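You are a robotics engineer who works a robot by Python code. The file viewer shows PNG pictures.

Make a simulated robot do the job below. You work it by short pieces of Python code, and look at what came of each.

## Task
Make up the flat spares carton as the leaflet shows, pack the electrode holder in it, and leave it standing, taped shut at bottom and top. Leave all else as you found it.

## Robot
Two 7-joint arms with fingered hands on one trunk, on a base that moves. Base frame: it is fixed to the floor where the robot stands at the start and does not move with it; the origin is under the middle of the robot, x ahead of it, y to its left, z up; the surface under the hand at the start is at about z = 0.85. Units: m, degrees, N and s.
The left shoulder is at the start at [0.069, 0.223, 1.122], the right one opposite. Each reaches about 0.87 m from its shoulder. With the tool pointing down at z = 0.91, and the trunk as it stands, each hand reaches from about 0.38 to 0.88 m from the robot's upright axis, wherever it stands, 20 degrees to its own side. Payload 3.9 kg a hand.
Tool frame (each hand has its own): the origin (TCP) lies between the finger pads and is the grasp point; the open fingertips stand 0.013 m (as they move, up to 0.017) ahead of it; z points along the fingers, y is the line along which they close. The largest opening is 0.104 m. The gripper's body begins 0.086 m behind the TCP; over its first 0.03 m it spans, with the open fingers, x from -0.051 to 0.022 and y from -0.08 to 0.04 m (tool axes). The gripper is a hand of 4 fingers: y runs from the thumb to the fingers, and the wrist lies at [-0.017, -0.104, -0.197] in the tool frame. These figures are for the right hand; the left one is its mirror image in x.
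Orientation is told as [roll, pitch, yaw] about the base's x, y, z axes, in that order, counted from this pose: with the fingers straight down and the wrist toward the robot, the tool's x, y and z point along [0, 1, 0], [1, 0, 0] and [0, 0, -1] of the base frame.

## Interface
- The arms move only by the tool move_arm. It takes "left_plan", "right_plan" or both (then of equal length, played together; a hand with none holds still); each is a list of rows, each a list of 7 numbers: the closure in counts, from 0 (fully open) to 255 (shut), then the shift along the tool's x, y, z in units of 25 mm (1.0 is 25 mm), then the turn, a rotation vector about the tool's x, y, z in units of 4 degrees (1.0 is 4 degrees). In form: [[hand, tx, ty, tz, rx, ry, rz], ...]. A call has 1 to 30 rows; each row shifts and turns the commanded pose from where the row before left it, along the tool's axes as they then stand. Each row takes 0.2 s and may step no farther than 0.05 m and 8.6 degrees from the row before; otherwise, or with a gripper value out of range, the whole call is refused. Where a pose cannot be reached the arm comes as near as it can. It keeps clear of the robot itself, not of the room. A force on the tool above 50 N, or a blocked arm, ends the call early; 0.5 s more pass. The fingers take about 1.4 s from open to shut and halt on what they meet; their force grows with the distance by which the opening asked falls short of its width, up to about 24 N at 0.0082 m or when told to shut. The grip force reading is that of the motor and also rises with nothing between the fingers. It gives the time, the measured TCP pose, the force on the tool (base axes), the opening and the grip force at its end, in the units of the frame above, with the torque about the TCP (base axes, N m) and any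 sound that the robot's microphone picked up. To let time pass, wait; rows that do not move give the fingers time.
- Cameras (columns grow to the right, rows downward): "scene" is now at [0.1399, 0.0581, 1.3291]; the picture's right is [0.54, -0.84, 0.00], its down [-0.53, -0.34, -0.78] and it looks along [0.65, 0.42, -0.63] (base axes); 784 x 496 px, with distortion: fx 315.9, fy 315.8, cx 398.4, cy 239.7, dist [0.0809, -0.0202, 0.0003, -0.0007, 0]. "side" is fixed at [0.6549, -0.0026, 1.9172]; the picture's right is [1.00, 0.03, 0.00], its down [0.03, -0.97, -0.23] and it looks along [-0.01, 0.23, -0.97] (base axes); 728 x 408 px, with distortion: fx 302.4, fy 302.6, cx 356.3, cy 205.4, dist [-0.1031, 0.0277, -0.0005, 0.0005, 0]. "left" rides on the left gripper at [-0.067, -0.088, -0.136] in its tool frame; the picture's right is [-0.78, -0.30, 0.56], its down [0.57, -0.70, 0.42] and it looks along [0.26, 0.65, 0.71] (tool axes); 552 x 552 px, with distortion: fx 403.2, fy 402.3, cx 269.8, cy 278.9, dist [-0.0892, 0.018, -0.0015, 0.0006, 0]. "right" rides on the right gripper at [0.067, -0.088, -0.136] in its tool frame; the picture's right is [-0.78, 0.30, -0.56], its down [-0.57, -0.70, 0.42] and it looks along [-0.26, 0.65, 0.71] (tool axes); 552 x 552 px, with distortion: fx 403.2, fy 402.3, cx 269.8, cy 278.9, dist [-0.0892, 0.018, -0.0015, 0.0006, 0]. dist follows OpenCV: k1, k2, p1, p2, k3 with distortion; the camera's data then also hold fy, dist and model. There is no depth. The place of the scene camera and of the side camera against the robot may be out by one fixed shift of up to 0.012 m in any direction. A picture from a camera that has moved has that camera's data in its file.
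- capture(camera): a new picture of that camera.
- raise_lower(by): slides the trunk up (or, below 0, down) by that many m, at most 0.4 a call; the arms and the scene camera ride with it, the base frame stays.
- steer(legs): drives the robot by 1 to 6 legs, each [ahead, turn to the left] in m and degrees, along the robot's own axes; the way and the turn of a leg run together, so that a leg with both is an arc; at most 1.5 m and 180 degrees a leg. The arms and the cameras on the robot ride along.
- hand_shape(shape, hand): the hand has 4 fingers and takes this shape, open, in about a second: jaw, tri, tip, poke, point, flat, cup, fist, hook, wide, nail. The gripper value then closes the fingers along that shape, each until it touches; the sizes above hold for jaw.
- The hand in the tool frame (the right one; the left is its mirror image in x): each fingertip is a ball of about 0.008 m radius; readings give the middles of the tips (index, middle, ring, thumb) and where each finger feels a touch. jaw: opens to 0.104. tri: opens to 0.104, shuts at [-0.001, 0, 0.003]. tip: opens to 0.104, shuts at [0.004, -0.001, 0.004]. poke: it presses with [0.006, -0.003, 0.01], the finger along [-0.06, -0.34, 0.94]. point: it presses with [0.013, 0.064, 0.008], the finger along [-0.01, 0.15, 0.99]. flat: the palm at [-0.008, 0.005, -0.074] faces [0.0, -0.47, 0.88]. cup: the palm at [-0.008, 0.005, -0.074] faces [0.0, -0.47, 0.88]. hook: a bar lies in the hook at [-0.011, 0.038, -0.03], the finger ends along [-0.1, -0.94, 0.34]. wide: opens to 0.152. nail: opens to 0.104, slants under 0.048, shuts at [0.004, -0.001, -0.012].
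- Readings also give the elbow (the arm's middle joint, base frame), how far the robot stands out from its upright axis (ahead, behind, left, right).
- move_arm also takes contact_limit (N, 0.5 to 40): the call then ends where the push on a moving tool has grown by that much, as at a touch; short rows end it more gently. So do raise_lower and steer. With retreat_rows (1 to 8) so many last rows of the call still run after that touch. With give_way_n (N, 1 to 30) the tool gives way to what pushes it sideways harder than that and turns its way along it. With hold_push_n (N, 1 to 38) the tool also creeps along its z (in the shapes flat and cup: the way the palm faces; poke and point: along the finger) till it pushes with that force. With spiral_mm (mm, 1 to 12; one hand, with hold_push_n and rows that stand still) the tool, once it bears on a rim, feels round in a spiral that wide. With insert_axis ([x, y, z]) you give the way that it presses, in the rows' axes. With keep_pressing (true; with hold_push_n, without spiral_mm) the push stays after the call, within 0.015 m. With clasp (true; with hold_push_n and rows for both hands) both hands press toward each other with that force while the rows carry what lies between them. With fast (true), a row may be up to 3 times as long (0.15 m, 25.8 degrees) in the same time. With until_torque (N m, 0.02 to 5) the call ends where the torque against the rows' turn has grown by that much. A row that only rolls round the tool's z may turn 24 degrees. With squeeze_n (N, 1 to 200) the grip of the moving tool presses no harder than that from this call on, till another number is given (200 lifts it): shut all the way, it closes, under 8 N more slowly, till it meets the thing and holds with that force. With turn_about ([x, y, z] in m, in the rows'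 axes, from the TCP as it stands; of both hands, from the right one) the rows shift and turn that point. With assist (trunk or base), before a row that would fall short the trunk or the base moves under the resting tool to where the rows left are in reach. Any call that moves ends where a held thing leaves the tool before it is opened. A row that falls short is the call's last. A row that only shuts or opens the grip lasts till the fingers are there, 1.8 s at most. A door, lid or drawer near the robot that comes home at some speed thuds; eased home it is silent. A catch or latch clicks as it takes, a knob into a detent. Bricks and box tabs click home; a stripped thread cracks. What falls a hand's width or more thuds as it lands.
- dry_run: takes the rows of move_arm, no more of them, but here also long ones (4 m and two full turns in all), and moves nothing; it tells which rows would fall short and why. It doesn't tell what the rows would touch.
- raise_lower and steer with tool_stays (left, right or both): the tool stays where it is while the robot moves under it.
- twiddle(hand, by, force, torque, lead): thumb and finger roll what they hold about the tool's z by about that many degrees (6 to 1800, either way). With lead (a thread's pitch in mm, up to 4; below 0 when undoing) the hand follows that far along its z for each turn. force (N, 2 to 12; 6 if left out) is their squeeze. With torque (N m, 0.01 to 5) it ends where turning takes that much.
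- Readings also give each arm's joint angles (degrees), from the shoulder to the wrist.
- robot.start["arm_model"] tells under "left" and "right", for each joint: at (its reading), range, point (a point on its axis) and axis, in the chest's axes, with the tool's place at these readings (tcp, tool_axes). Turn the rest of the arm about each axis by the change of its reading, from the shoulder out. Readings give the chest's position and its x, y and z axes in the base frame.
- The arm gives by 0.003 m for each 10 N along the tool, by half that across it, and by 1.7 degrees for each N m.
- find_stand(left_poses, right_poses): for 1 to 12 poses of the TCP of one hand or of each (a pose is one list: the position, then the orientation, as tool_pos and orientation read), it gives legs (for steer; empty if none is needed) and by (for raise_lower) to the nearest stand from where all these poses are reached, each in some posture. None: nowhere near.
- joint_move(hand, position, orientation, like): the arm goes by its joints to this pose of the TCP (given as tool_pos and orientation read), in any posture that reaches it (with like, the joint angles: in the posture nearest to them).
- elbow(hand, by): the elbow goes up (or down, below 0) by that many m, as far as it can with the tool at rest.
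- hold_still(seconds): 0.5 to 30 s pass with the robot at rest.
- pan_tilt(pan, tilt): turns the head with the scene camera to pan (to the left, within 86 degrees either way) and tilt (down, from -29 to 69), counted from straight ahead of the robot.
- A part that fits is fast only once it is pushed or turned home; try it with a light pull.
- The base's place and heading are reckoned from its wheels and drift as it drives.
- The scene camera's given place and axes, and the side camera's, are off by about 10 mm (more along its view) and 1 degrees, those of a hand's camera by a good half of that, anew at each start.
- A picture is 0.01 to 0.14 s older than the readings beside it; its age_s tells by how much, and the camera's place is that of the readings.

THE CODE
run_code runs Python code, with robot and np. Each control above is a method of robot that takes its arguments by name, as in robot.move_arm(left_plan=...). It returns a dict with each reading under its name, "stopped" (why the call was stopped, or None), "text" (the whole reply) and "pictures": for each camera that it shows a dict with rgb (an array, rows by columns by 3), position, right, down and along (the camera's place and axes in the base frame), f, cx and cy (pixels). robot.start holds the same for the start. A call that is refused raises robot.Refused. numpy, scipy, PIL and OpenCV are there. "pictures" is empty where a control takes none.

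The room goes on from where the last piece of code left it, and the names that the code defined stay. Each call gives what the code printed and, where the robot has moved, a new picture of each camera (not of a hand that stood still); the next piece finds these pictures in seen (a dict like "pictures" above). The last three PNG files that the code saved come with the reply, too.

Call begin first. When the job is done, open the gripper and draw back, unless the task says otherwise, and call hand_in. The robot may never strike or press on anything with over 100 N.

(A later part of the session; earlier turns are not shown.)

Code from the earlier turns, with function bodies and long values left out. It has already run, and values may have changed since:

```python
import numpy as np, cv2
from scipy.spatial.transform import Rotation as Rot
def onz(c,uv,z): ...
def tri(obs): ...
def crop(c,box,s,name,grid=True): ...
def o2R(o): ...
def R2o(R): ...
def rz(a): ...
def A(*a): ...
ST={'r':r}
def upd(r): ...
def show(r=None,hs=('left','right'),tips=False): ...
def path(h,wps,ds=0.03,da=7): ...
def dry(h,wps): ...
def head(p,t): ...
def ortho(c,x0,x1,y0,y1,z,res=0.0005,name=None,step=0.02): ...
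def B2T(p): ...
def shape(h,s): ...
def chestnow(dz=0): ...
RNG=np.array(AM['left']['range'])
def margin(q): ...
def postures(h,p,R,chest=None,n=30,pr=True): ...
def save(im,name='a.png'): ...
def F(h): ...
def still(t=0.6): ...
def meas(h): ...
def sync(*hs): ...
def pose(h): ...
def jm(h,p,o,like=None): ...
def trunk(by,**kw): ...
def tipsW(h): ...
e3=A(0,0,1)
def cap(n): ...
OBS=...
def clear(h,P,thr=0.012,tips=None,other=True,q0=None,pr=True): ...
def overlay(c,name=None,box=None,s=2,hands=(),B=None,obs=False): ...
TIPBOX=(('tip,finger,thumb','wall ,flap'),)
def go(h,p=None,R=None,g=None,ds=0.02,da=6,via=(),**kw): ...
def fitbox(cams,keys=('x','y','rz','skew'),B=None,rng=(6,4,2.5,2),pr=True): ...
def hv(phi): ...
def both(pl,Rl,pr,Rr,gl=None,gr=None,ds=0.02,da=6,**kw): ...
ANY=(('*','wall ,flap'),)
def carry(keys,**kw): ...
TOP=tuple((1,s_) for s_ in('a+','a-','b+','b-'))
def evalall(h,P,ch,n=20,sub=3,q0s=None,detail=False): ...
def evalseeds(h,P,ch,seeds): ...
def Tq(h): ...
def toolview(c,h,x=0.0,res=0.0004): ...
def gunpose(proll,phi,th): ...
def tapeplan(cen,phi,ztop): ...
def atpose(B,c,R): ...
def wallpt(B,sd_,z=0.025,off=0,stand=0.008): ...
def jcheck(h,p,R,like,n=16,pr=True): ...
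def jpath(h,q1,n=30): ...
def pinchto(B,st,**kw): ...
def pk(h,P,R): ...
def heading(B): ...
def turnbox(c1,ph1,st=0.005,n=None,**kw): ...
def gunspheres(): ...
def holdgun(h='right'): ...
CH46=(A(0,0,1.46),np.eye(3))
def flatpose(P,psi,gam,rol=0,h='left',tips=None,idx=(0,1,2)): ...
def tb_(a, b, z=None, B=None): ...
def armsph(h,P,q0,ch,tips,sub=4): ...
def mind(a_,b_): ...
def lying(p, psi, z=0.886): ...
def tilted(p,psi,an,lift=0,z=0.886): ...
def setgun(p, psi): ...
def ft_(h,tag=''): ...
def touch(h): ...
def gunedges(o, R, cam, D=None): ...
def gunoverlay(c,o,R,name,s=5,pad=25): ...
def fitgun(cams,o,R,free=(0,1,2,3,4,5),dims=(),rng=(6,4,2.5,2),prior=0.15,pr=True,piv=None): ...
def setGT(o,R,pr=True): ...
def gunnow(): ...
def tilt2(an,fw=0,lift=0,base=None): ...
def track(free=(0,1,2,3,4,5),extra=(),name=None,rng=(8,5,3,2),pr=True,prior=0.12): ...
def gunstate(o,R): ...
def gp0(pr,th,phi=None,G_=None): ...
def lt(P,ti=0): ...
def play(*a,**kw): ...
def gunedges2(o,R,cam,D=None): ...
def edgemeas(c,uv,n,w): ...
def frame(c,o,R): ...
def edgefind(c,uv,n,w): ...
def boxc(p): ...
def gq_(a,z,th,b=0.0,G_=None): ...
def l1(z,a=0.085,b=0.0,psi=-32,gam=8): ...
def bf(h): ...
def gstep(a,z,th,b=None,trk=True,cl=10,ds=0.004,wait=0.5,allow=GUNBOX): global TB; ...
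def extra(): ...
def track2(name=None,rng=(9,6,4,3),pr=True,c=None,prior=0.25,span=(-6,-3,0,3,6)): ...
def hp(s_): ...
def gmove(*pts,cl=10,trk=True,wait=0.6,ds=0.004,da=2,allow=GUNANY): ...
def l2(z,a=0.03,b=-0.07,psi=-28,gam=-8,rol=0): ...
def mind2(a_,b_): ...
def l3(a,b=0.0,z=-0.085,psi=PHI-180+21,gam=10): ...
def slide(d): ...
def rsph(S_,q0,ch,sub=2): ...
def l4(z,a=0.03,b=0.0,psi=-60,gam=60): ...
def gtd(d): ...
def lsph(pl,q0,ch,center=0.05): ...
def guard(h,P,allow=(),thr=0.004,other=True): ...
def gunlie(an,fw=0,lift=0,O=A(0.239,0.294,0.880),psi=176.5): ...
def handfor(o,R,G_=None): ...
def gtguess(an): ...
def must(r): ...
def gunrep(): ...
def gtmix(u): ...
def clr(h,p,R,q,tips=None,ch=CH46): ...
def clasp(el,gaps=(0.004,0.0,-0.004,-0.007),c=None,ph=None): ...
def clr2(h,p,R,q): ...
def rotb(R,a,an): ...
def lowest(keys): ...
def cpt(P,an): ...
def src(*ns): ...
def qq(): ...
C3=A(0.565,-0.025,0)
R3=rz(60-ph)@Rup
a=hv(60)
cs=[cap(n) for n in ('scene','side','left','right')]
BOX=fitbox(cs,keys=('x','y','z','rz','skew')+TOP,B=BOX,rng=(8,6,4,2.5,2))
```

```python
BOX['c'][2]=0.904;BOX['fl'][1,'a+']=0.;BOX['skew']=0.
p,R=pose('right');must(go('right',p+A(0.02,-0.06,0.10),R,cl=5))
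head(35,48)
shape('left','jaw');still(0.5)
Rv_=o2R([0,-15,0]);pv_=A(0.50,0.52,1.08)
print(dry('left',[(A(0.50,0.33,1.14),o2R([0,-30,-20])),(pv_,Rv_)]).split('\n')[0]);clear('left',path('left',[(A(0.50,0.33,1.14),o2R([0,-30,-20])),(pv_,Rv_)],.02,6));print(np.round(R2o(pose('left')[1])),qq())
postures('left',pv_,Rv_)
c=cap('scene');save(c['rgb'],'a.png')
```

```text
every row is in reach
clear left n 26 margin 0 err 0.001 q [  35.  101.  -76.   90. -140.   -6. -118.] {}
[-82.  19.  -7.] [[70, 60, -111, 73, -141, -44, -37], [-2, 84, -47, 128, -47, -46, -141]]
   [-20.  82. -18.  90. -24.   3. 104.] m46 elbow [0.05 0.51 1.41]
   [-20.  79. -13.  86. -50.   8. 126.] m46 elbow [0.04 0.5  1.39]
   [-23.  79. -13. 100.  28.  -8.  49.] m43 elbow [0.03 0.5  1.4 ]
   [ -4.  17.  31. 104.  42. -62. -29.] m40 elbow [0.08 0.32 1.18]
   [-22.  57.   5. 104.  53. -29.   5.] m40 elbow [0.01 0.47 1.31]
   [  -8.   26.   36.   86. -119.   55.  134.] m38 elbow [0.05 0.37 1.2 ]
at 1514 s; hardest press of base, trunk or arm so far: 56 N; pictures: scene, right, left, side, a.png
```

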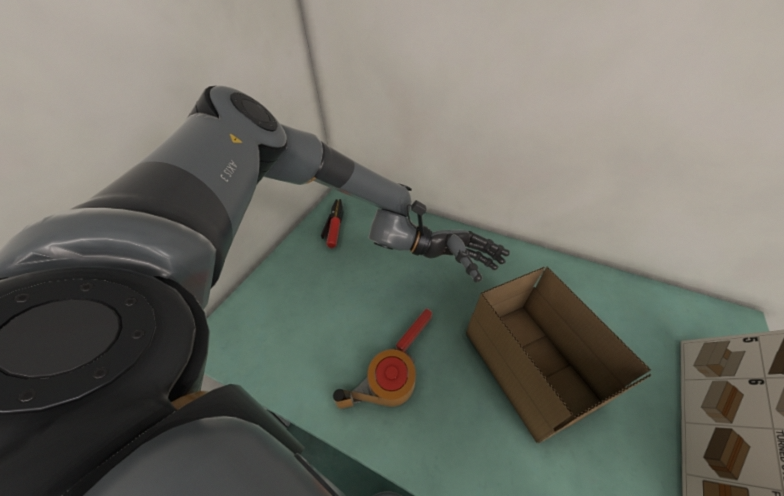

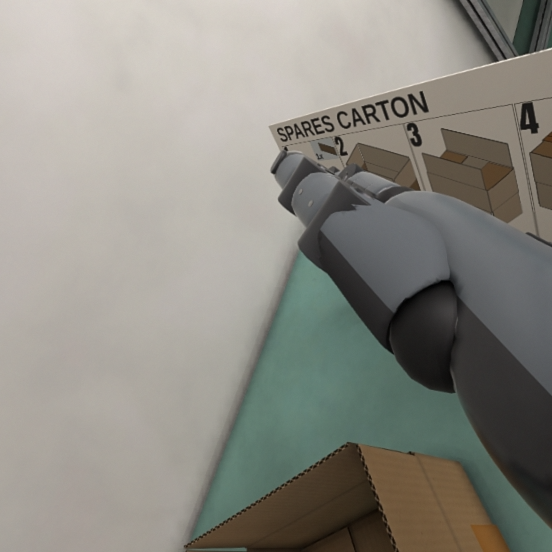

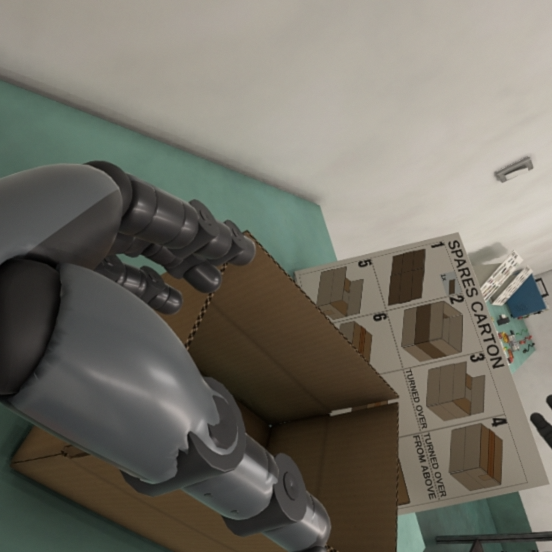

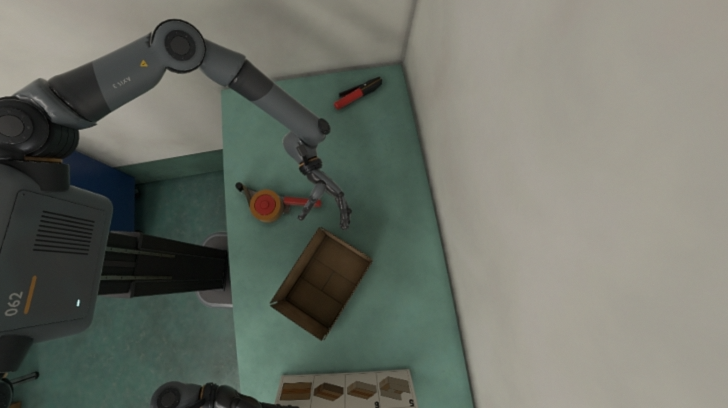

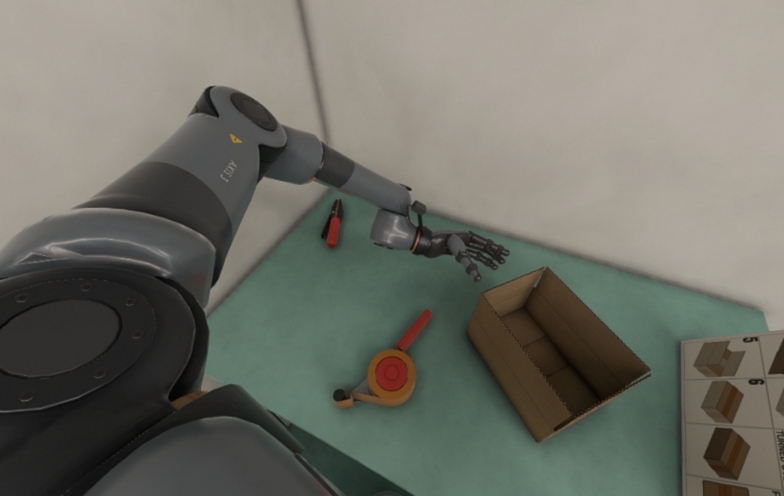

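```python
HA=A(0.556,0.657,0.866);HPS=35.4
def hgrip(u,lean,tilt=0,z=0.868,H0=None,psi=None,flip=False):
    H0=HA if H0 is None else H0;psi=HPS if psi is None else psi
    d=hv(psi);R=o2R([0,0,psi-90+(180 if flip else 0)]);R=Rot.from_rotvec(R[:,0]*np.radians(tilt)).as_matrix()@R
    R=Rot.from_rotvec(np.cross(d,e3)*np.radians(lean)).as_matrix()@R
    p=H0+d*u;p[2]=z;return p,R
JAW=np.array(ST['r']['left_fingertips']);print(JAW)
J2=JAW.copy();J2[:3,1]=0.042;J2[3,1]=-0.042
p,R=hgrip(0.1,40);print(np.round(R[:,2],2),p+R@A(0.017,-0.104,-0.197))
for zc in (1.15,1.25):
    ch=(A(0,0,zc),np.eye(3))
    for u,lean,tilt in ((0.11,35,0),(0.11,50,0),(0.13,45,0),(0.09,30,0),(0.11,35,-12),(0.11,35,12)):
        p,R=hgrip(u,lean,tilt);o=postures('left',p,R,chest=ch,n=12,pr=False)
        print(zc,u,lean,tilt,np.round(B2T(p+R@A(0.017,-0.104,-0.197)),2),[(np.round(q).astype(int).tolist(),int(margin(q))) for q,_ in o[:2]],{k:v for k,v in clr('left',p,R,o[0][0],J2,ch).items() if k!='holder'} if o else None)
crop(cap('scene'),(300,180,370,260),10,'a.png');crop(cap('side'),(320,60,400,125),10,'b.png')
```

```text
[[-0.012   0.0594  0.0022]
 [ 0.0109  0.0597  0.0043]
 [ 0.0347  0.0599 -0.0004]
 [ 0.0002 -0.0594  0.0006]]
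[ 0.52  0.37 -0.77] [0.4847 0.7339 1.0298]
1.15 0.11 35 0 [0.63 0.65 1.04] [] None
1.15 0.11 50 0 [0.59 0.63 1.01] [] None
1.15 0.13 45 0 [0.62 0.64 1.02] [] None
1.15 0.09 30 0 [0.63 0.64 1.05] [] None
1.15 0.11 35 -12 [0.63 0.69 1.02] [] None
1.15 0.11 35 12 [0.64 0.6  1.05] [] None
1.25 0.11 35 0 [0.63 0.65 1.04] [] None
1.25 0.11 50 0 [0.59 0.63 1.01] [] None
1.25 0.13 45 0 [0.62 0.64 1.02] [] None
1.25 0.09 30 0 [0.63 0.64 1.05] [] None
1.25 0.11 35 -12 [0.63 0.69 1.02] [] None
1.25 0.11 35 12 [0.64 0.6  1.05] [] None
at 1514 s; hardest press of base, trunk or arm so far: 56 N; pictures: a.png, b.png
```

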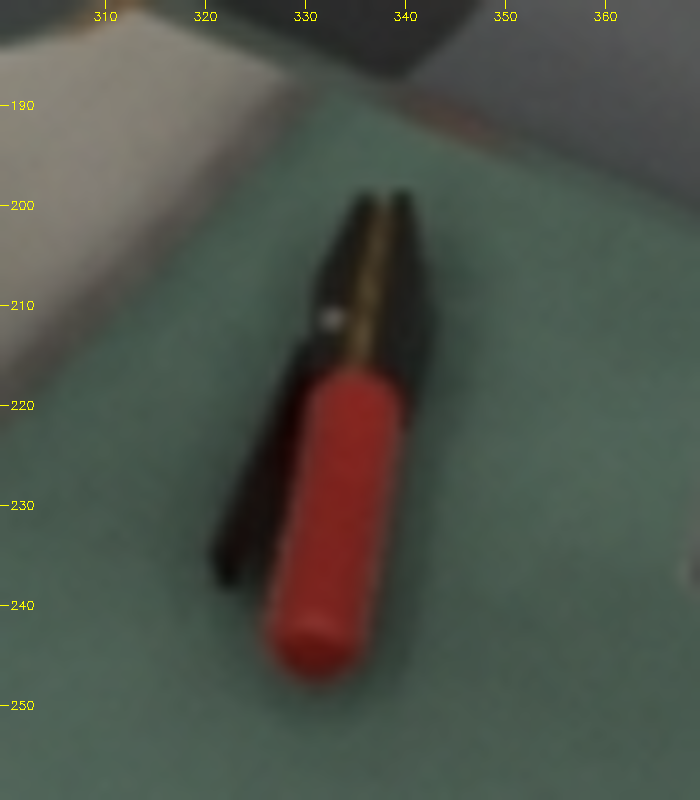

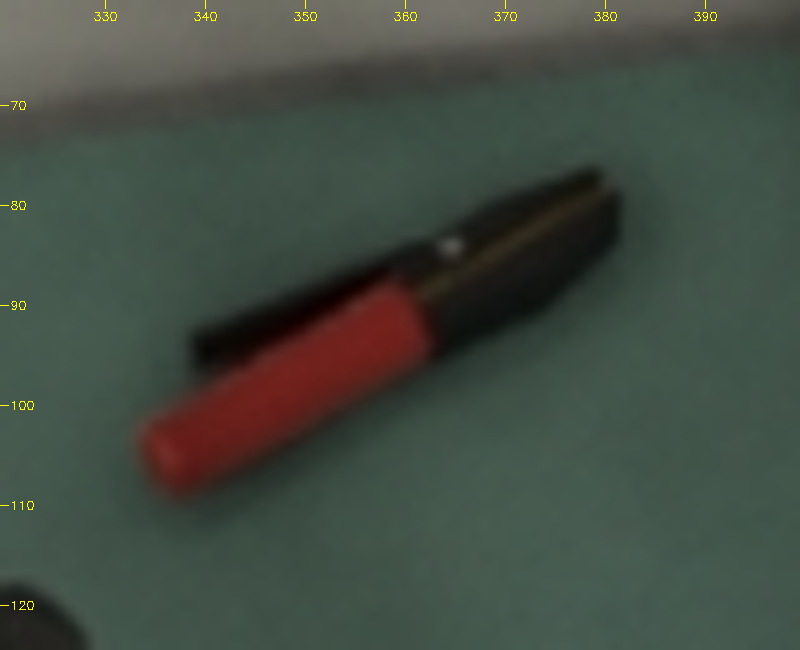

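```python
for zc in (1.2,1.27):
    ch=(A(0,0,zc),np.eye(3))
    for u,lean,tilt in ((0.022,35,0),(0.022,45,0),(0.022,55,0),(0.022,40,10),(0.06,50,0)):
        p,R=hgrip(u,lean,tilt);o=postures('left',p,R,chest=ch,n=14,pr=False)
        print(zc,u,lean,tilt,[(np.round(q).astype(int).tolist(),int(margin(q))) for q,_ in o[:3]],{k:v for k,v in clr('left',p,R,o[0][0],J2,ch).items() if k!='holder'} if o else None)
ch=(A(0,0,1.2),np.eye(3))
print('right park');postures('right',A(0.60,-0.27,1.25),o2R([0,-25,0]),chest=ch,n=12);postures('right',A(0.60,-0.27,1.25),o2R([0,-25,0]),chest=CH46,n=12);print(RNG)
```

```text
1.2 0.022 35 0 [([18, 58, 12, 55, 87, -63, -105], 52), ([34, 80, -73, 41, 0, 46, 35], 39), ([24, 72, -42, 34, -29, 52, 43], 32)] {'table': (0.001, 'tip')}
1.2 0.022 45 0 [([9, 55, 17, 65, 87, -54, -109], 60), ([24, 84, -65, 55, 13, 35, 16], 53), ([11, 71, -26, 45, -30, 42, 35], 43)] {'table': (-0.0, 'tip')}
1.2 0.022 55 0 [([7, 79, -40, 61, 12, 28, 1], 58), ([27, 89, -74, 69, 48, 29, -20], 58), ([3, 50, 21, 71, 88, -46, -118], 54)] {'table': (-0.001, 'tip')}
1.2 0.022 40 10 [([8, 63, 1, 70, 81, -46, -88], 68), ([13, 80, -24, 70, 105, -32, -90], 58), ([33, 87, -75, 59, 0, 26, 34], 57)] {'table': (-0.005, 'tip')}
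1.2 0.06 50 0 [([19, 53, 17, 51, 87, -54, -122], 48), ([30, 39, 46, 49, 55, -67, -128], 43), ([36, 77, -82, 43, 27, 39, 6], 41)] {'table': (-0.001, 'tip')}
1.27 0.022 35 0 [([26, 53, 11, 38, 86, -60, -119], 35), ([38, 41, 54, 31, 40, -72, -128], 28), ([37, 65, -89, 21, 16, 52, 26], 19)] {'table': (0.001, 'tip')}
1.27 0.022 45 0 [([15, 49, 17, 51, 87, -53, -122], 49), ([25, 35, 46, 49, 56, -67, -129], 43), ([32, 74, -84, 45, 32, 38, 3], 42)] {'table': (-0.0, 'tip')}
1.27 0.022 55 0 [([23, 75, -71, 53, 43, 33, -19], 51), ([13, 67, -44, 46, 10, 33, -3], 43), ([10, 44, 23, 57, 88, -48, -132], 40)] {'table': (-0.001, 'tip')}
1.27 0.022 40 10 [([12, 57, -2, 60, 83, -42, -98], 57), ([39, 79, -90, 53, 25, 24, 14], 51), ([30, 28, 51, 55, 33, -67, -119], 47)] {'table': (-0.005, 'tip')}
1.27 0.06 50 0 [] None
right park
   [  75.   99.  -48.  108. -103.   56. -141.] m31 elbow [ 0.16 -0.49  1.3 ]
   [ 43.  80. -14. 125.  54. -74.  52.] m19 elbow [ 0.2  -0.49  1.2 ]
   [  53.    8.   14.  118.    2. -108.    1.] m7 elbow [ 0.33 -0.23  1.05]
   [147. -23. 135. 127. 127.  65.  95.] m0 elbow [0.23 0.01 1.36]
   [  49.   19.   28.  114. -164.  106.  172.] m0 elbow [ 0.32 -0.29  1.05]
   [  6.  30.  -9. 124.   8. -64.  27.] m20 elbow [ 0.13 -0.36  1.21]
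   [  8.  59. -21. 125.  11. -55.  56.] m19 elbow [ 0.13 -0.46  1.31]
   [  36.   88.  -40.  118. -145.   43. -114.] m19 elbow [ 0.17 -0.5   1.47]
   [  10.   -2.   25.  119. -163.   70.  158.] m1 elbow [ 0.15 -0.22  1.18]
[[ -66.  170.]
 [ -23.  147.]
 [-147.  147.]
 [   2.  144.]
 [-164.  164.]
 [-115.  115.]
 [-172.  172.]]
at 1514 s; hardest press of base, trunk or arm so far: 56 N; pictures: none, as the robot has not moved
```

```python
p,R=pose('right');W=[(A(0.60,-0.27,1.27),R),(A(0.62,-0.28,1.41),R)];print(dry('right',W).split('\n')[0]);clear('right',path('right',W,.02,6))
must(go('right',*W[1],via=W[:1],cl=None))
p,R=pose('left');W=[(A(0.60,0.26,1.25),R)];print(dry('left',W).split('\n')[0]);must(go('left',*W[0],cl=None));print(qq())
Rg=hgrip(0.022,42)[1];pv_=A(0.56,0.52,1.28)
o=postures('left',pv_,Rg)
for like in ([9,55,17,65,87,-54,-109],[24,84,-65,55,13,35,16]): jcheck('left',pv_,Rg,like)
```

```text
every row is in reach
clear right n 14 margin 16 err 0.000 q [  49.  106.  -67.  128.   -4.  -32. -151.] {}
every row is in reach
[[86, 75, -118, 72, -152, -57, -17], [25, 104, -41, 128, 0, -32, -156]]
   [-12.  75.  17.  88. -79.  47.  92.] m54 elbow [0.07 0.51 1.39]
   [-24.  93.  11.  89. -53.  31.  82.] m42 elbow [0.06 0.51 1.47]
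   [ -9.  65.  22. 110.  76. -55. -62.] m34 elbow [0.07 0.49 1.34]
   [ 62. 115. -94. 101.  -7.  17.  48.] m32 elbow [0.08 0.5  1.55]
   [ 37. 116. -70. 102.   2.  16.  41.] m31 elbow [0.08 0.49 1.56]
   [ 65. 116. -82. 112. 119. -17. -72.] m31 elbow [0.08 0.49 1.56]
jcheck left q1 [ -8.  63.  22. 110.  74. -57. -63.] m34 e0.0000 {}
jcheck left q1 [ 17. 118. -51. 104.  14.  15.  32.] m29 e0.0000 {}
at 1520 s; hardest press of base, trunk or arm so far: 56 N; pictures: scene, right, left, side
```

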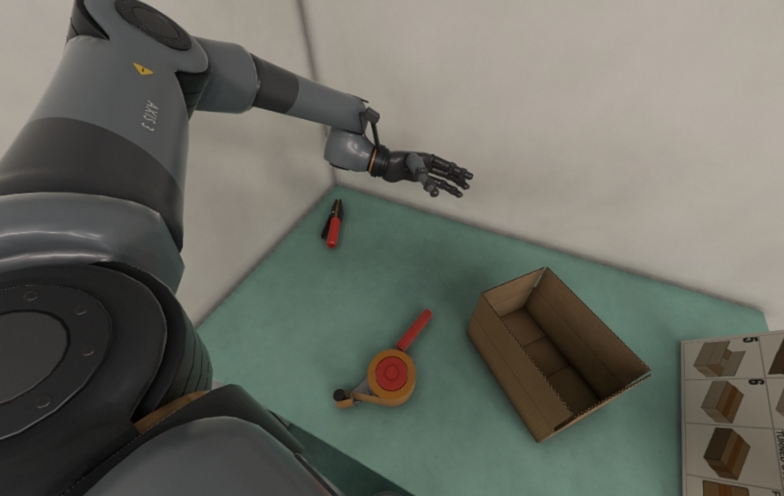

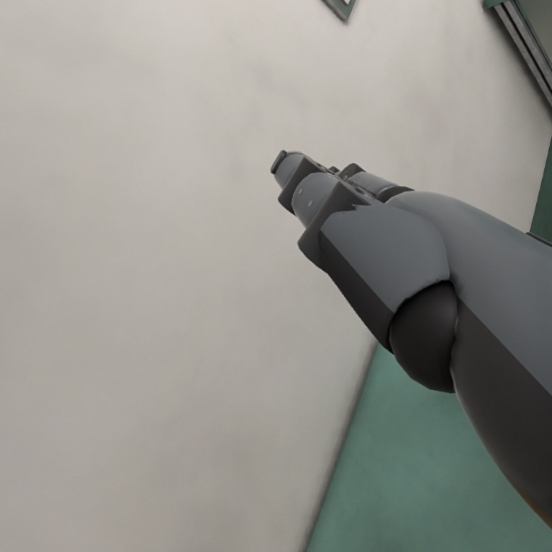

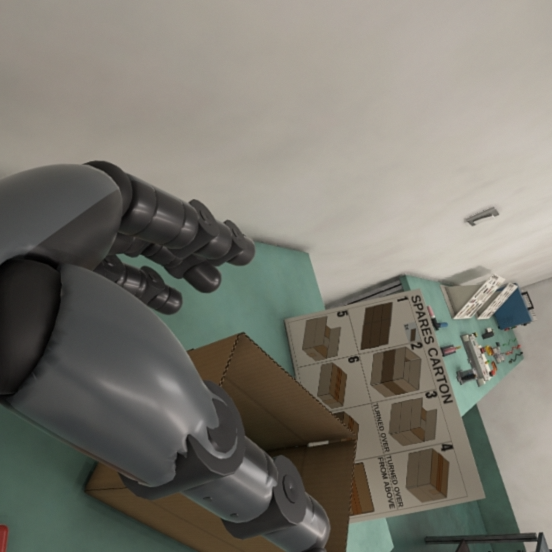

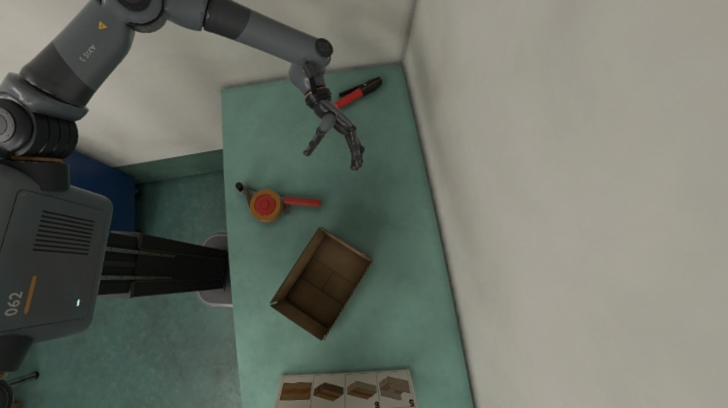

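```python
ch=(A(0,0,1.24),np.eye(3))
HB=A(0.443,0.388,0.866)
def inbox(z,tilt=15,sh=0.025,lean=0,u=0.12,da=0.0):
    ps=heading(BOX);H0=BOX['c']-hv(ps)*(0.11-da)-BOX['R'][:,1]*sh
    return hgrip(u,lean,tilt,z,H0,ps)
chain=[hgrip(0.022,42,0,1.0),hgrip(0.022,42,0,0.872),hgrip(0.022,42,0,0.875,HB,50),hgrip(0.022,30,0,1.0,HB,50),hgrip(0.12,0,12,0.87,HB,50),hgrip(0.12,0,12,1.1,HB,50),inbox(1.1),inbox(0.875)]
for zc in (1.24,1.32):
    evalall('left',chain[(0 if zc<1.3 else 3):],(A(0,0,zc),np.eye(3)),q0s=[A(9,55,17,65,87,-54,-109),A(24,84,-65,55,13,35,16)],detail=True)
for tilt in (10,15,20):
    for sh in (0.02,0.03,0.04):
        p,R=inbox(0.877,tilt,sh);q=postures('left',p,R,chest=ch,n=8,pr=False)[0][0];print(tilt,sh,clr('left',p,R,q,J2,ch))
```

```text
[  14.   51.   17.   56.   84.  -57. -114.] [0.16 0.45 1.08] [0.42 0.69 1.03]
      [-27.  22.   4. 128.  18. -47. -49.] [-0.04  0.33  0.99] [0.3  0.38 1.03]
      [-19.  39.  18. 138.  43. -72. -35.] [0.01 0.41 1.03] [0.32 0.41 1.18]
      [ 10.  61.  -8.  88.  77. -71. -38.] [0.14 0.47 1.11] [0.48 0.53 1.08]
      [ 21.  89.  -7.  94. 103. -81. -29.] [0.14 0.51 1.25] [0.48 0.53 1.31]
      [ 85.  41. -68.  96.  78. -78.  43.] [0.37 0.31 1.27] [0.56 0.01 1.32]
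      [ 68.  32. -80.  87.  58. -60.  45.] [0.36 0.29 1.17] [0.56 0.01 1.09]
[   9.   55.   17.   65.   87.  -54. -109.] [53, 16, 5, 19, 33, 30, 44] [ 68.  32. -80.  87.  58. -60.  45.]
      [ 25.  76. -65.  44.   6.  39.  20.] [0.16 0.49 1.17] [0.42 0.69 1.03]
      [-31.  63. -11. 123.  -3. -30.   7.] [-0.02  0.47  1.12] [0.3  0.38 1.03]
      [-35.  69.  19. 138.  48. -48. -15.] [-0.02  0.49  1.16] [0.32 0.41 1.18]
      [ 12.  72. -19.  88.  87. -62. -37.] [0.14 0.49 1.15] [0.48 0.53 1.08]
      [ 22.  91.  -9.  94. 105. -80. -29.] [0.14 0.51 1.26] [0.48 0.53 1.31]
      [ 85.  41. -68.  96.  78. -78.  43.] [0.37 0.31 1.27] [0.56 0.01 1.32]
      [ 68.  32. -80.  87.  58. -60.  45.] [0.36 0.29 1.17] [0.56 0.01 1.09]
[ 24.  84. -65.  55.  13.  35.  16.] [42, 20, 5, 18, 35, 30, 44] [ 68.  32. -80.  87.  58. -60.  45.]
      [ 11.  55. -13.  78.  73. -65. -44.] [0.15 0.45 1.16] [0.48 0.53 1.08]
      [ 14.  82.  -6.  95.  96. -76. -30.] [0.13 0.51 1.29] [0.48 0.53 1.31]
      [ 74.  37. -66.  96.  67. -76.  43.] [0.36 0.31 1.29] [0.56 0.01 1.32]
      [ 58.  24. -78.  76.  50. -55.  41.] [0.34 0.27 1.19] [0.56 0.01 1.09]
[   9.   55.   17.   65.   87.  -54. -109.] [25, 39, 30, 46] [ 58.  24. -78.  76.  50. -55.  41.]
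      [ 35.  77. -63.  79. 108. -41. -45.] [0.19 0.49 1.27] [0.48 0.53 1.08]
      [ 32.  97. -37.  96. 112. -62. -34.] [0.14 0.5  1.36] [0.48 0.53 1.31]
      [ 76.  38. -69.  96.  68. -74.  43.] [0.36 0.31 1.3 ] [0.56 0.01 1.32]
      [ 59.  24. -79.  76.  50. -55.  41.] [0.34 0.27 1.19] [0.56 0.01 1.09]
[ 24.  84. -65.  55.  13.  35.  16.] [26, 47, 30, 47] [ 59.  24. -79.  76.  50. -55.  41.]
10 0.02 {'table': (0.007, 'tip'), 'flap-1 a+': (0.005, 'tip'), 'flap+1 b+': (-0.01, 'wrist'), 'flap-1 b+': (0.02, 'tip'), 'wall b-': (-0.006, 'finger'), 'flap+1 b-': (0.02, 'palm'), 'flap-1 b-': (0.003, 'tip')}
10 0.03 {'table': (0.007, 'tip'), 'flap-1 a+': (0.005, 'tip'), 'flap+1 b+': (-0.004, 'wrist'), 'flap-1 b+': (0.02, 'tip'), 'wall b-': (-0.012, 'finger'), 'flap+1 b-': (0.01, 'palm'), 'flap-1 b-': (0.003, 'tip')}
10 0.04 {'table': (0.007, 'tip'), 'flap-1 a+': (0.005, 'tip'), 'flap+1 b+': (0.003, 'wrist'), 'flap-1 b+': (0.02, 'tip'), 'wall b-': (-0.01, 'finger'), 'flap+1 b-': (0.0, 'palm'), 'flap-1 b-': (0.003, 'tip')}
15 0.02 {'table': (0.004, 'tip'), 'flap-1 a+': (0.001, 'tip'), 'flap+1 b+': (0.006, 'wrist'), 'flap-1 b+': (0.024, 'tip'), 'wall b-': (-0.008, 'finger'), 'flap+1 b-': (0.014, 'palm'), 'flap-1 b-': (-0.0, 'tip')}
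15 0.03 {'table': (0.004, 'tip'), 'flap-1 a+': (0.001, 'tip'), 'flap+1 b+': (0.01, 'forearm'), 'flap-1 b+': (0.024, 'tip'), 'wall b-': (-0.011, 'finger'), 'flap+1 b-': (0.004, 'palm'), 'flap-1 b-': (-0.0, 'tip')}
15 0.04 {'table': (0.004, 'tip'), 'flap-1 a+': (0.001, 'tip'), 'flap+1 b+': (0.01, 'forearm'), 'flap-1 b+': (0.024, 'tip'), 'wall b-': (-0.011, 'finger'), 'flap+1 b-': (-0.005, 'palm'), 'flap-1 b-': (-0.0, 'tip')}
20 0.02 {'table': (0.001, 'tip'), 'flap-1 a+': (-0.002, 'tip'), 'flap+1 b+': (0.016, 'forearm'), 'flap-1 b+': (0.027, 'tip'), 'wall b-': (-0.01, 'finger'), 'flap+1 b-': (0.009, 'palm'), 'flap-1 b-': (-0.004, 'tip')}
20 0.03 {'table': (0.001, 'tip'), 'flap-1 a+': (-0.002, 'tip'), 'flap+1 b+': (0.017, 'forearm'), 'flap-1 b+': (0.027, 'tip'), 'wall b-': (-0.009, 'finger'), 'flap+1 b-': (-0.0, 'palm'), 'flap-1 b-': (-0.004, 'tip')}
20 0.04 {'table': (0.001, 'tip'), 'flap-1 a+': (-0.002, 'tip'), 'flap+1 b+': (0.019, 'forearm'), 'flap-1 b+': (0.027, 'tip'), 'wall b-': (-0.012, 'palm'), 'flap+1 b-': (-0.009, 'palm'), 'flap-1 b-': (-0.004, 'tip')}
at 1520 s; hardest press of base, trunk or arm so far: 56 N; pictures: none, as the robot has not moved
```

```python
q1,m=jcheck('left',pv_,Rg,[9,55,17,65,87,-54,-109]);assert m>0.06
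must(jm('left',pv_,Rg,q1));print(qq())
trunk(1.24-chestnow()[0][2]);print(chestnow()[0])
p,R=hgrip(0.0,42,0,0.99);clear('left',path('left',[(p,R)],.02,6));print(dry('left',[(p,R)]).split('\n')[0])
must(go('left',p,R,cl=5));still(0.5);print(qq())
H1=cap('left');save(cv2.resize(H1['rgb'],None,fx=2,fy=2,interpolation=cv2.INTER_CUBIC),'a.png')
```

```text
jcheck left q1 [ -8.  63.  22. 110.  74. -57. -63.] m34 e0.0000 {}
[[-7, 63, 22, 110, 74, -58, -63], [25, 104, -41, 128, 0, -32, -156]]
[ 0.0008 -0.0003  1.2389]
clear left n 8 margin 37 err 0.000 q [  2.  61.  21.  79.  87. -60. -94.] {}
every row is in reach
[[1, 62, 21, 79, 88, -59, -94], [25, 104, -41, 128, 0, -32, -156]]
at 1536 s; hardest press of base, trunk or arm so far: 56 N; pictures: scene, right, left, side, a.png
```

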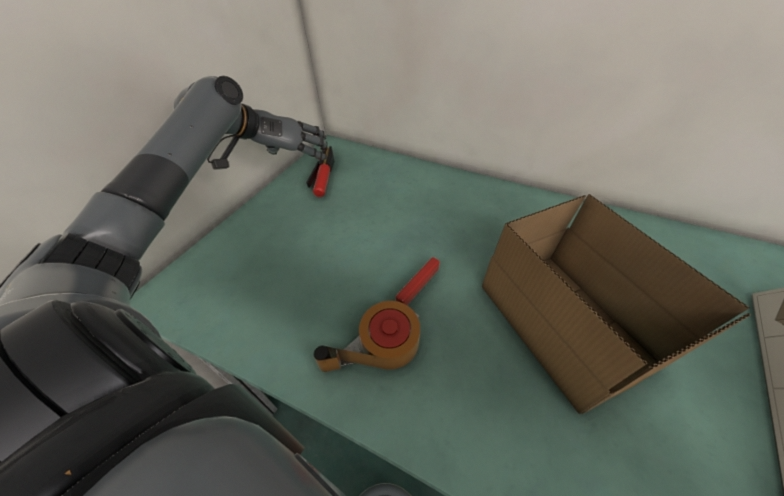

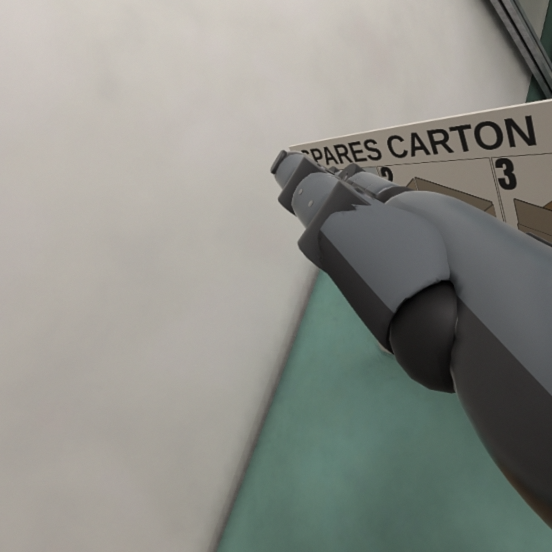

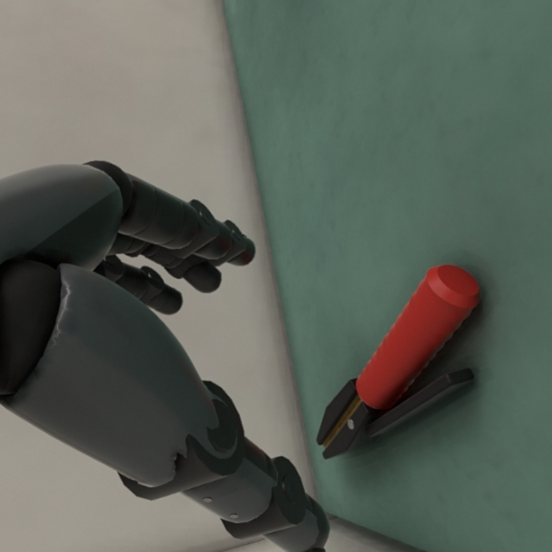

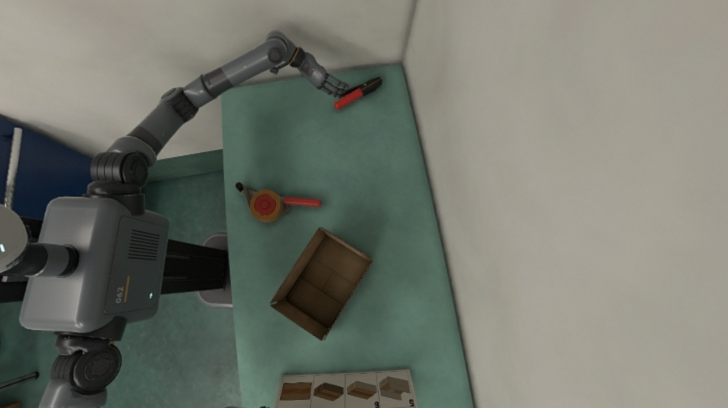

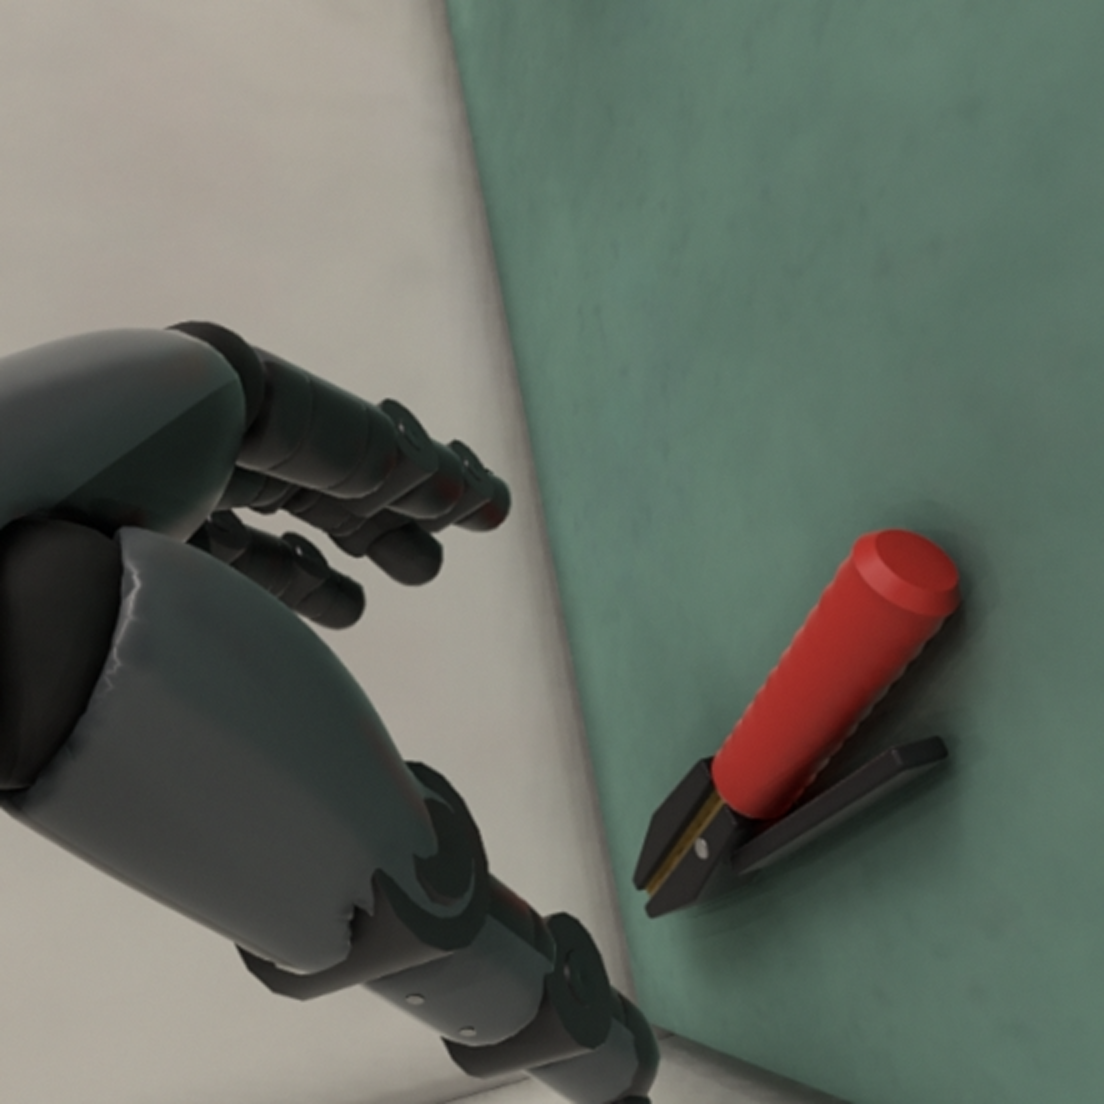

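```python
p,R=hgrip(0.0,42,0,0.93);p=p+A(0.02,-0.06,0)
must(go('left',p,R,cl=5));still(0.5)
H2=cap('left');save(cv2.resize(H2['rgb'],None,fx=2,fy=2,interpolation=cv2.INTER_CUBIC),'a.png')
```

```text
at 1541 s; hardest press of base, trunk or arm so far: 56 N; pictures: scene, left, side, a.png
```

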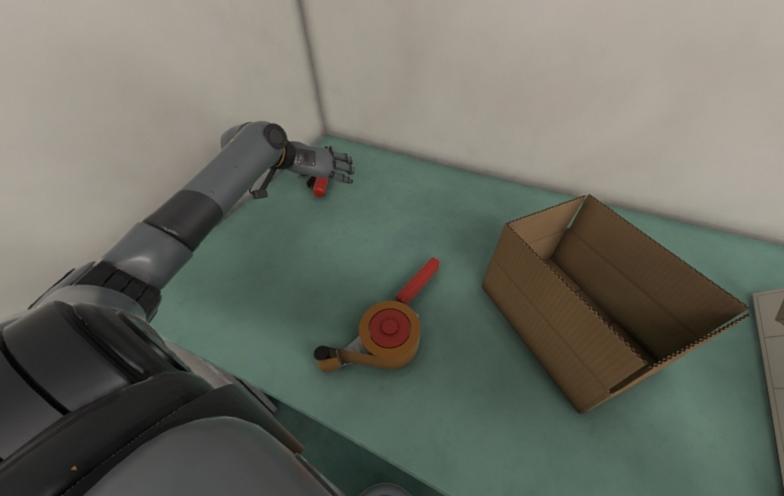

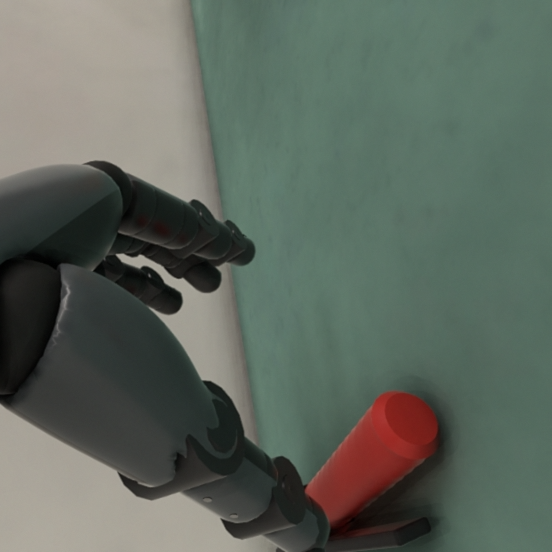

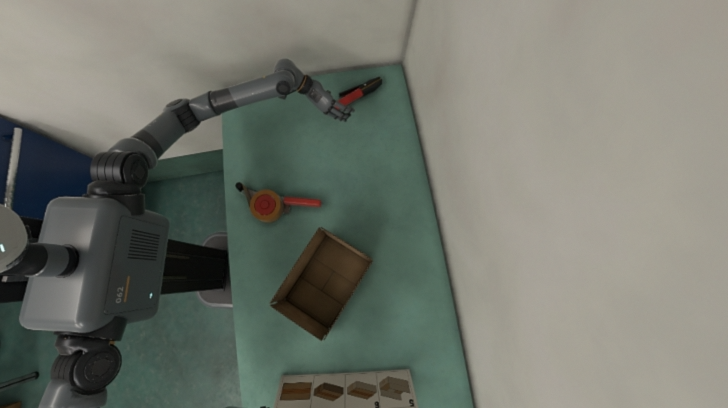

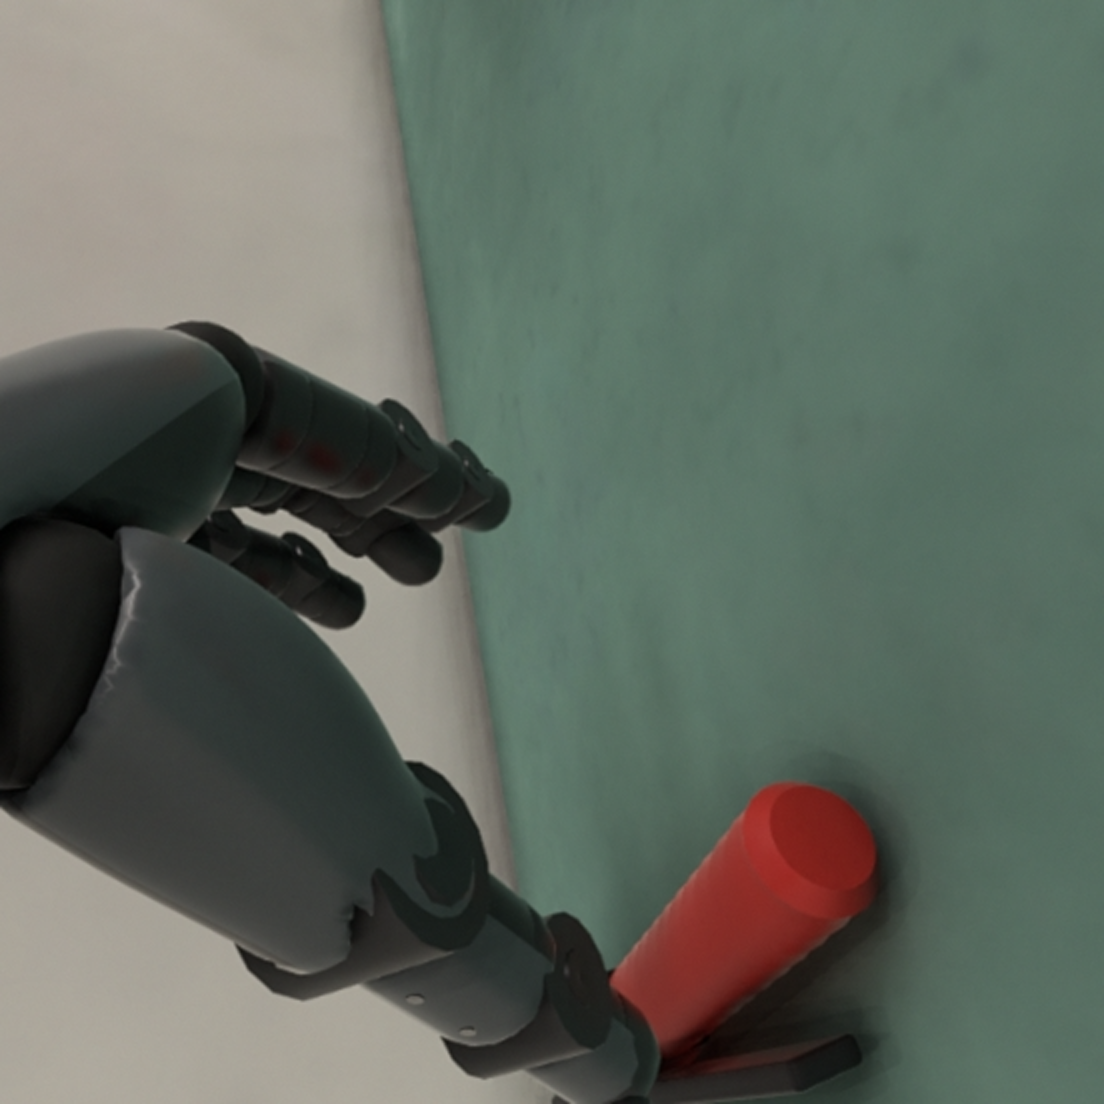

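```python
def h2(u,v): return ((u+.5)/2-.5,(v+.5)/2-.5)
E,e=tri([(H1,h2(916,563)),(H2,h2(822,837))]);print('end',E,e)
Lv,e=tri([(H1,h2(898,758)),(H2,h2(797,1075))]);print('lever top',Lv,e)
Lb,e=tri([(H1,h2(943,747)),(H2,h2(857,1048))]);print('lever bottom',Lb,e)
sd=cap('side');sc=cap('scene')
print('pin',tri([(H1,h2(701,848)),(sd,(364.5,84.2))]))
print('tip',onz(H1,h2(648,897),E[2]+0.008))
dist=np.linalg.norm(E-H2['position']);print('dia',np.hypot(875-745,0)/2/403*dist, np.hypot(868-760,900-795)/2/403*dist*np.cos(np.radians(27))**2)
# axis from the handle's silhouette in H1
Fr=onz(H1,h2(755,783),E[2]);print('front',Fr,np.degrees(np.arctan2(*(np.ravel(Fr)-E)[1::-1])),np.linalg.norm(np.ravel(Fr)-E))
ortho(H1,0.53,0.78,0.62,0.84,E[2],name='a.png',res=0.0003);
```

```text
end [0.5582 0.6316 0.8668] [array([-0.6, -0.1]), array([0.6, 0.3])]
lever top [0.569  0.6834 0.8742] [array([-0.2, -0. ]), array([0.2, 0.1])]
lever bottom [0.5703 0.6833 0.8565] [array([-0.5, -0.1]), array([0.5, 0.3])]
pin (array([0.6742, 0.7222, 0.8807]), [array([ 0. , -0.1]), array([-0., -0.])])
tip [[0.7416 0.7564 0.8748]]
dia 0.030072329139099286 0.02766261035237947
front [[0.6523 0.698  0.8668]] 35.18582438193757 0.11516224948961584
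at 1541 s; hardest press of base, trunk or arm so far: 56 N; pictures: a.png
```

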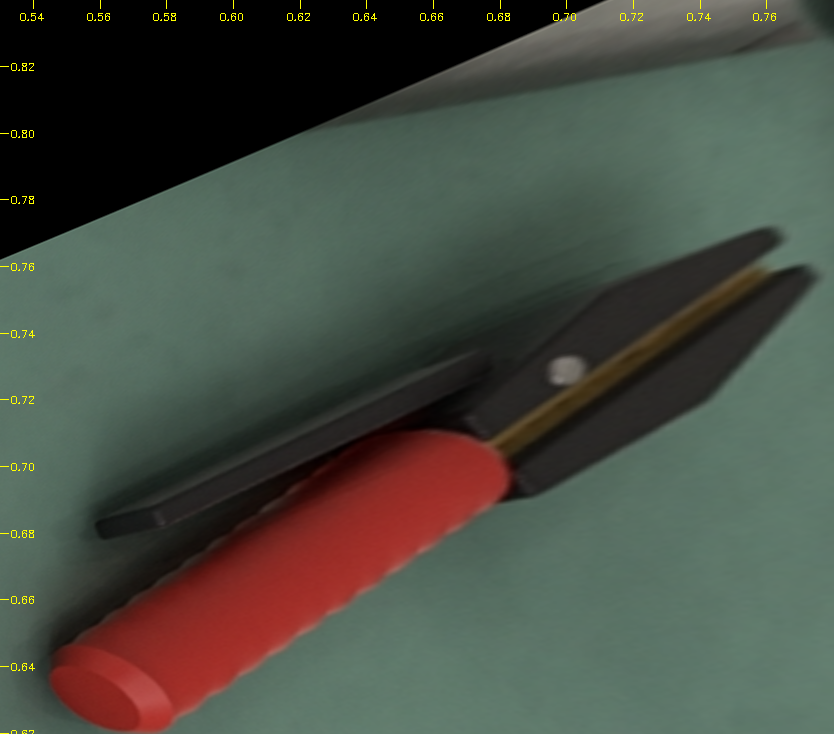

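```python
HA=A(0.558,0.632,0.867);HPS=35.0
def setholder(H0,psi):
    R_=rz(psi)
    for k in [k for k in OBS if k.startswith('holder')]: del OBS[k]
    OBS['holder handle']=(H0+R_@A(0.06,0,0),R_,A(0.06,0.016,0.016));OBS['holder head']=(H0+R_@A(0.171,0,0),R_,A(0.051,0.018,0.013))
    R2=rz(psi-11);OBS['holder lever']=(H0+R_@A(0.089,0.026,0),R2,A(0.051,0.003,0.009))
setholder(HA,HPS)
HOK=(('tip,finger,thumb','holder,table'),)
p,R=hgrip(0.020,35,0,0.870)
must(go('left',p+e3*0.05-hv(HPS)*0.015,R,g=105,cl=5));still(0.8)
clear('left',path('left',[(p,R)],.01,6));print(dry('left',[(p,R)]).split('\n')[0]);show(hs=('left',),tips=True)
must(go('left',p+e3*0.012-hv(HPS)*0.004,R,cl=3,ds=0.008,allow=HOK))
must(go('left',p,R,cl=3,ds=0.004,allow=HOK));still(0.5);print(np.round(F('left'),1),touch('left'),np.round(tipsW('left'),3))
```

```text
clear left n 6 margin 55 err 0.000 q [  14.   54.   11.   59.   85.  -59. -104.] {('tip', 'table'): (0.003, 5), ('thumb', 'holder handle'): (0.01, 5), ('tip', 'holder lever'): (0.009, 5)}
every row is in reach
t 1543.7 stopped: None
  left [0.56, 0.635, 0.9205] [35.0, 0.2, -54.9] F [-0.4, -0.7, -0.1] T [0.01, 0.02, 0.0] gap 0.0612 gf 0.2 jaw q [6.1, 58.0, 14.1, 72.5, 85.9, -59.8, -94.5]
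    tips [[-0.0099, 0.0373, 0.0039], [0.0111, 0.0383, 0.0038], [0.0328, 0.0389, -0.0001], [-0.0003, -0.0391, 0.0026]]
   > left_mean force: [-0.05, -0.16, -0.15]
   > right_mean force: [0.01, -0.05, -0.17]
   > hardest press of base, trunk or arm so far: 56 N
   > stops so far: 4, the hardest at 53 N
STOP: stopped in row 2 (left hand): the force on the tool changed by as much as was asked; the commanded pose now lies on the row's line, as far along as the tool got []
!! left err 0.0126 0.3
Traceback (most recent call last):
  File "code225", line 14, in <module>
    must(go('left',p,R,cl=3,ds=0.004,allow=HOK));still(0.5);print(np.round(F('left'),1),touch('left'),np.round(tipsW('left'),3))
    ~~~~^^^^^^^^^^^^^^^^^^^^^^^^^^^^^^^^^^^^^^^^
  File "code179", line 3, in must
    if r['stopped']: raise Unsafe('stopped: '+r['stopped'])
                     ^^^^^^^^^^^^^^^^^^^^^^^^^^^^^^^^^^^^^^
Unsafe: stopped: stopped in row 2 (left hand): the force on the tool changed by as much as was asked; the commanded pose now lies on the row's line, as far along as the tool got
at 1547 s; hardest press of base, trunk or arm so far: 56 N; pictures: scene, left, side
```

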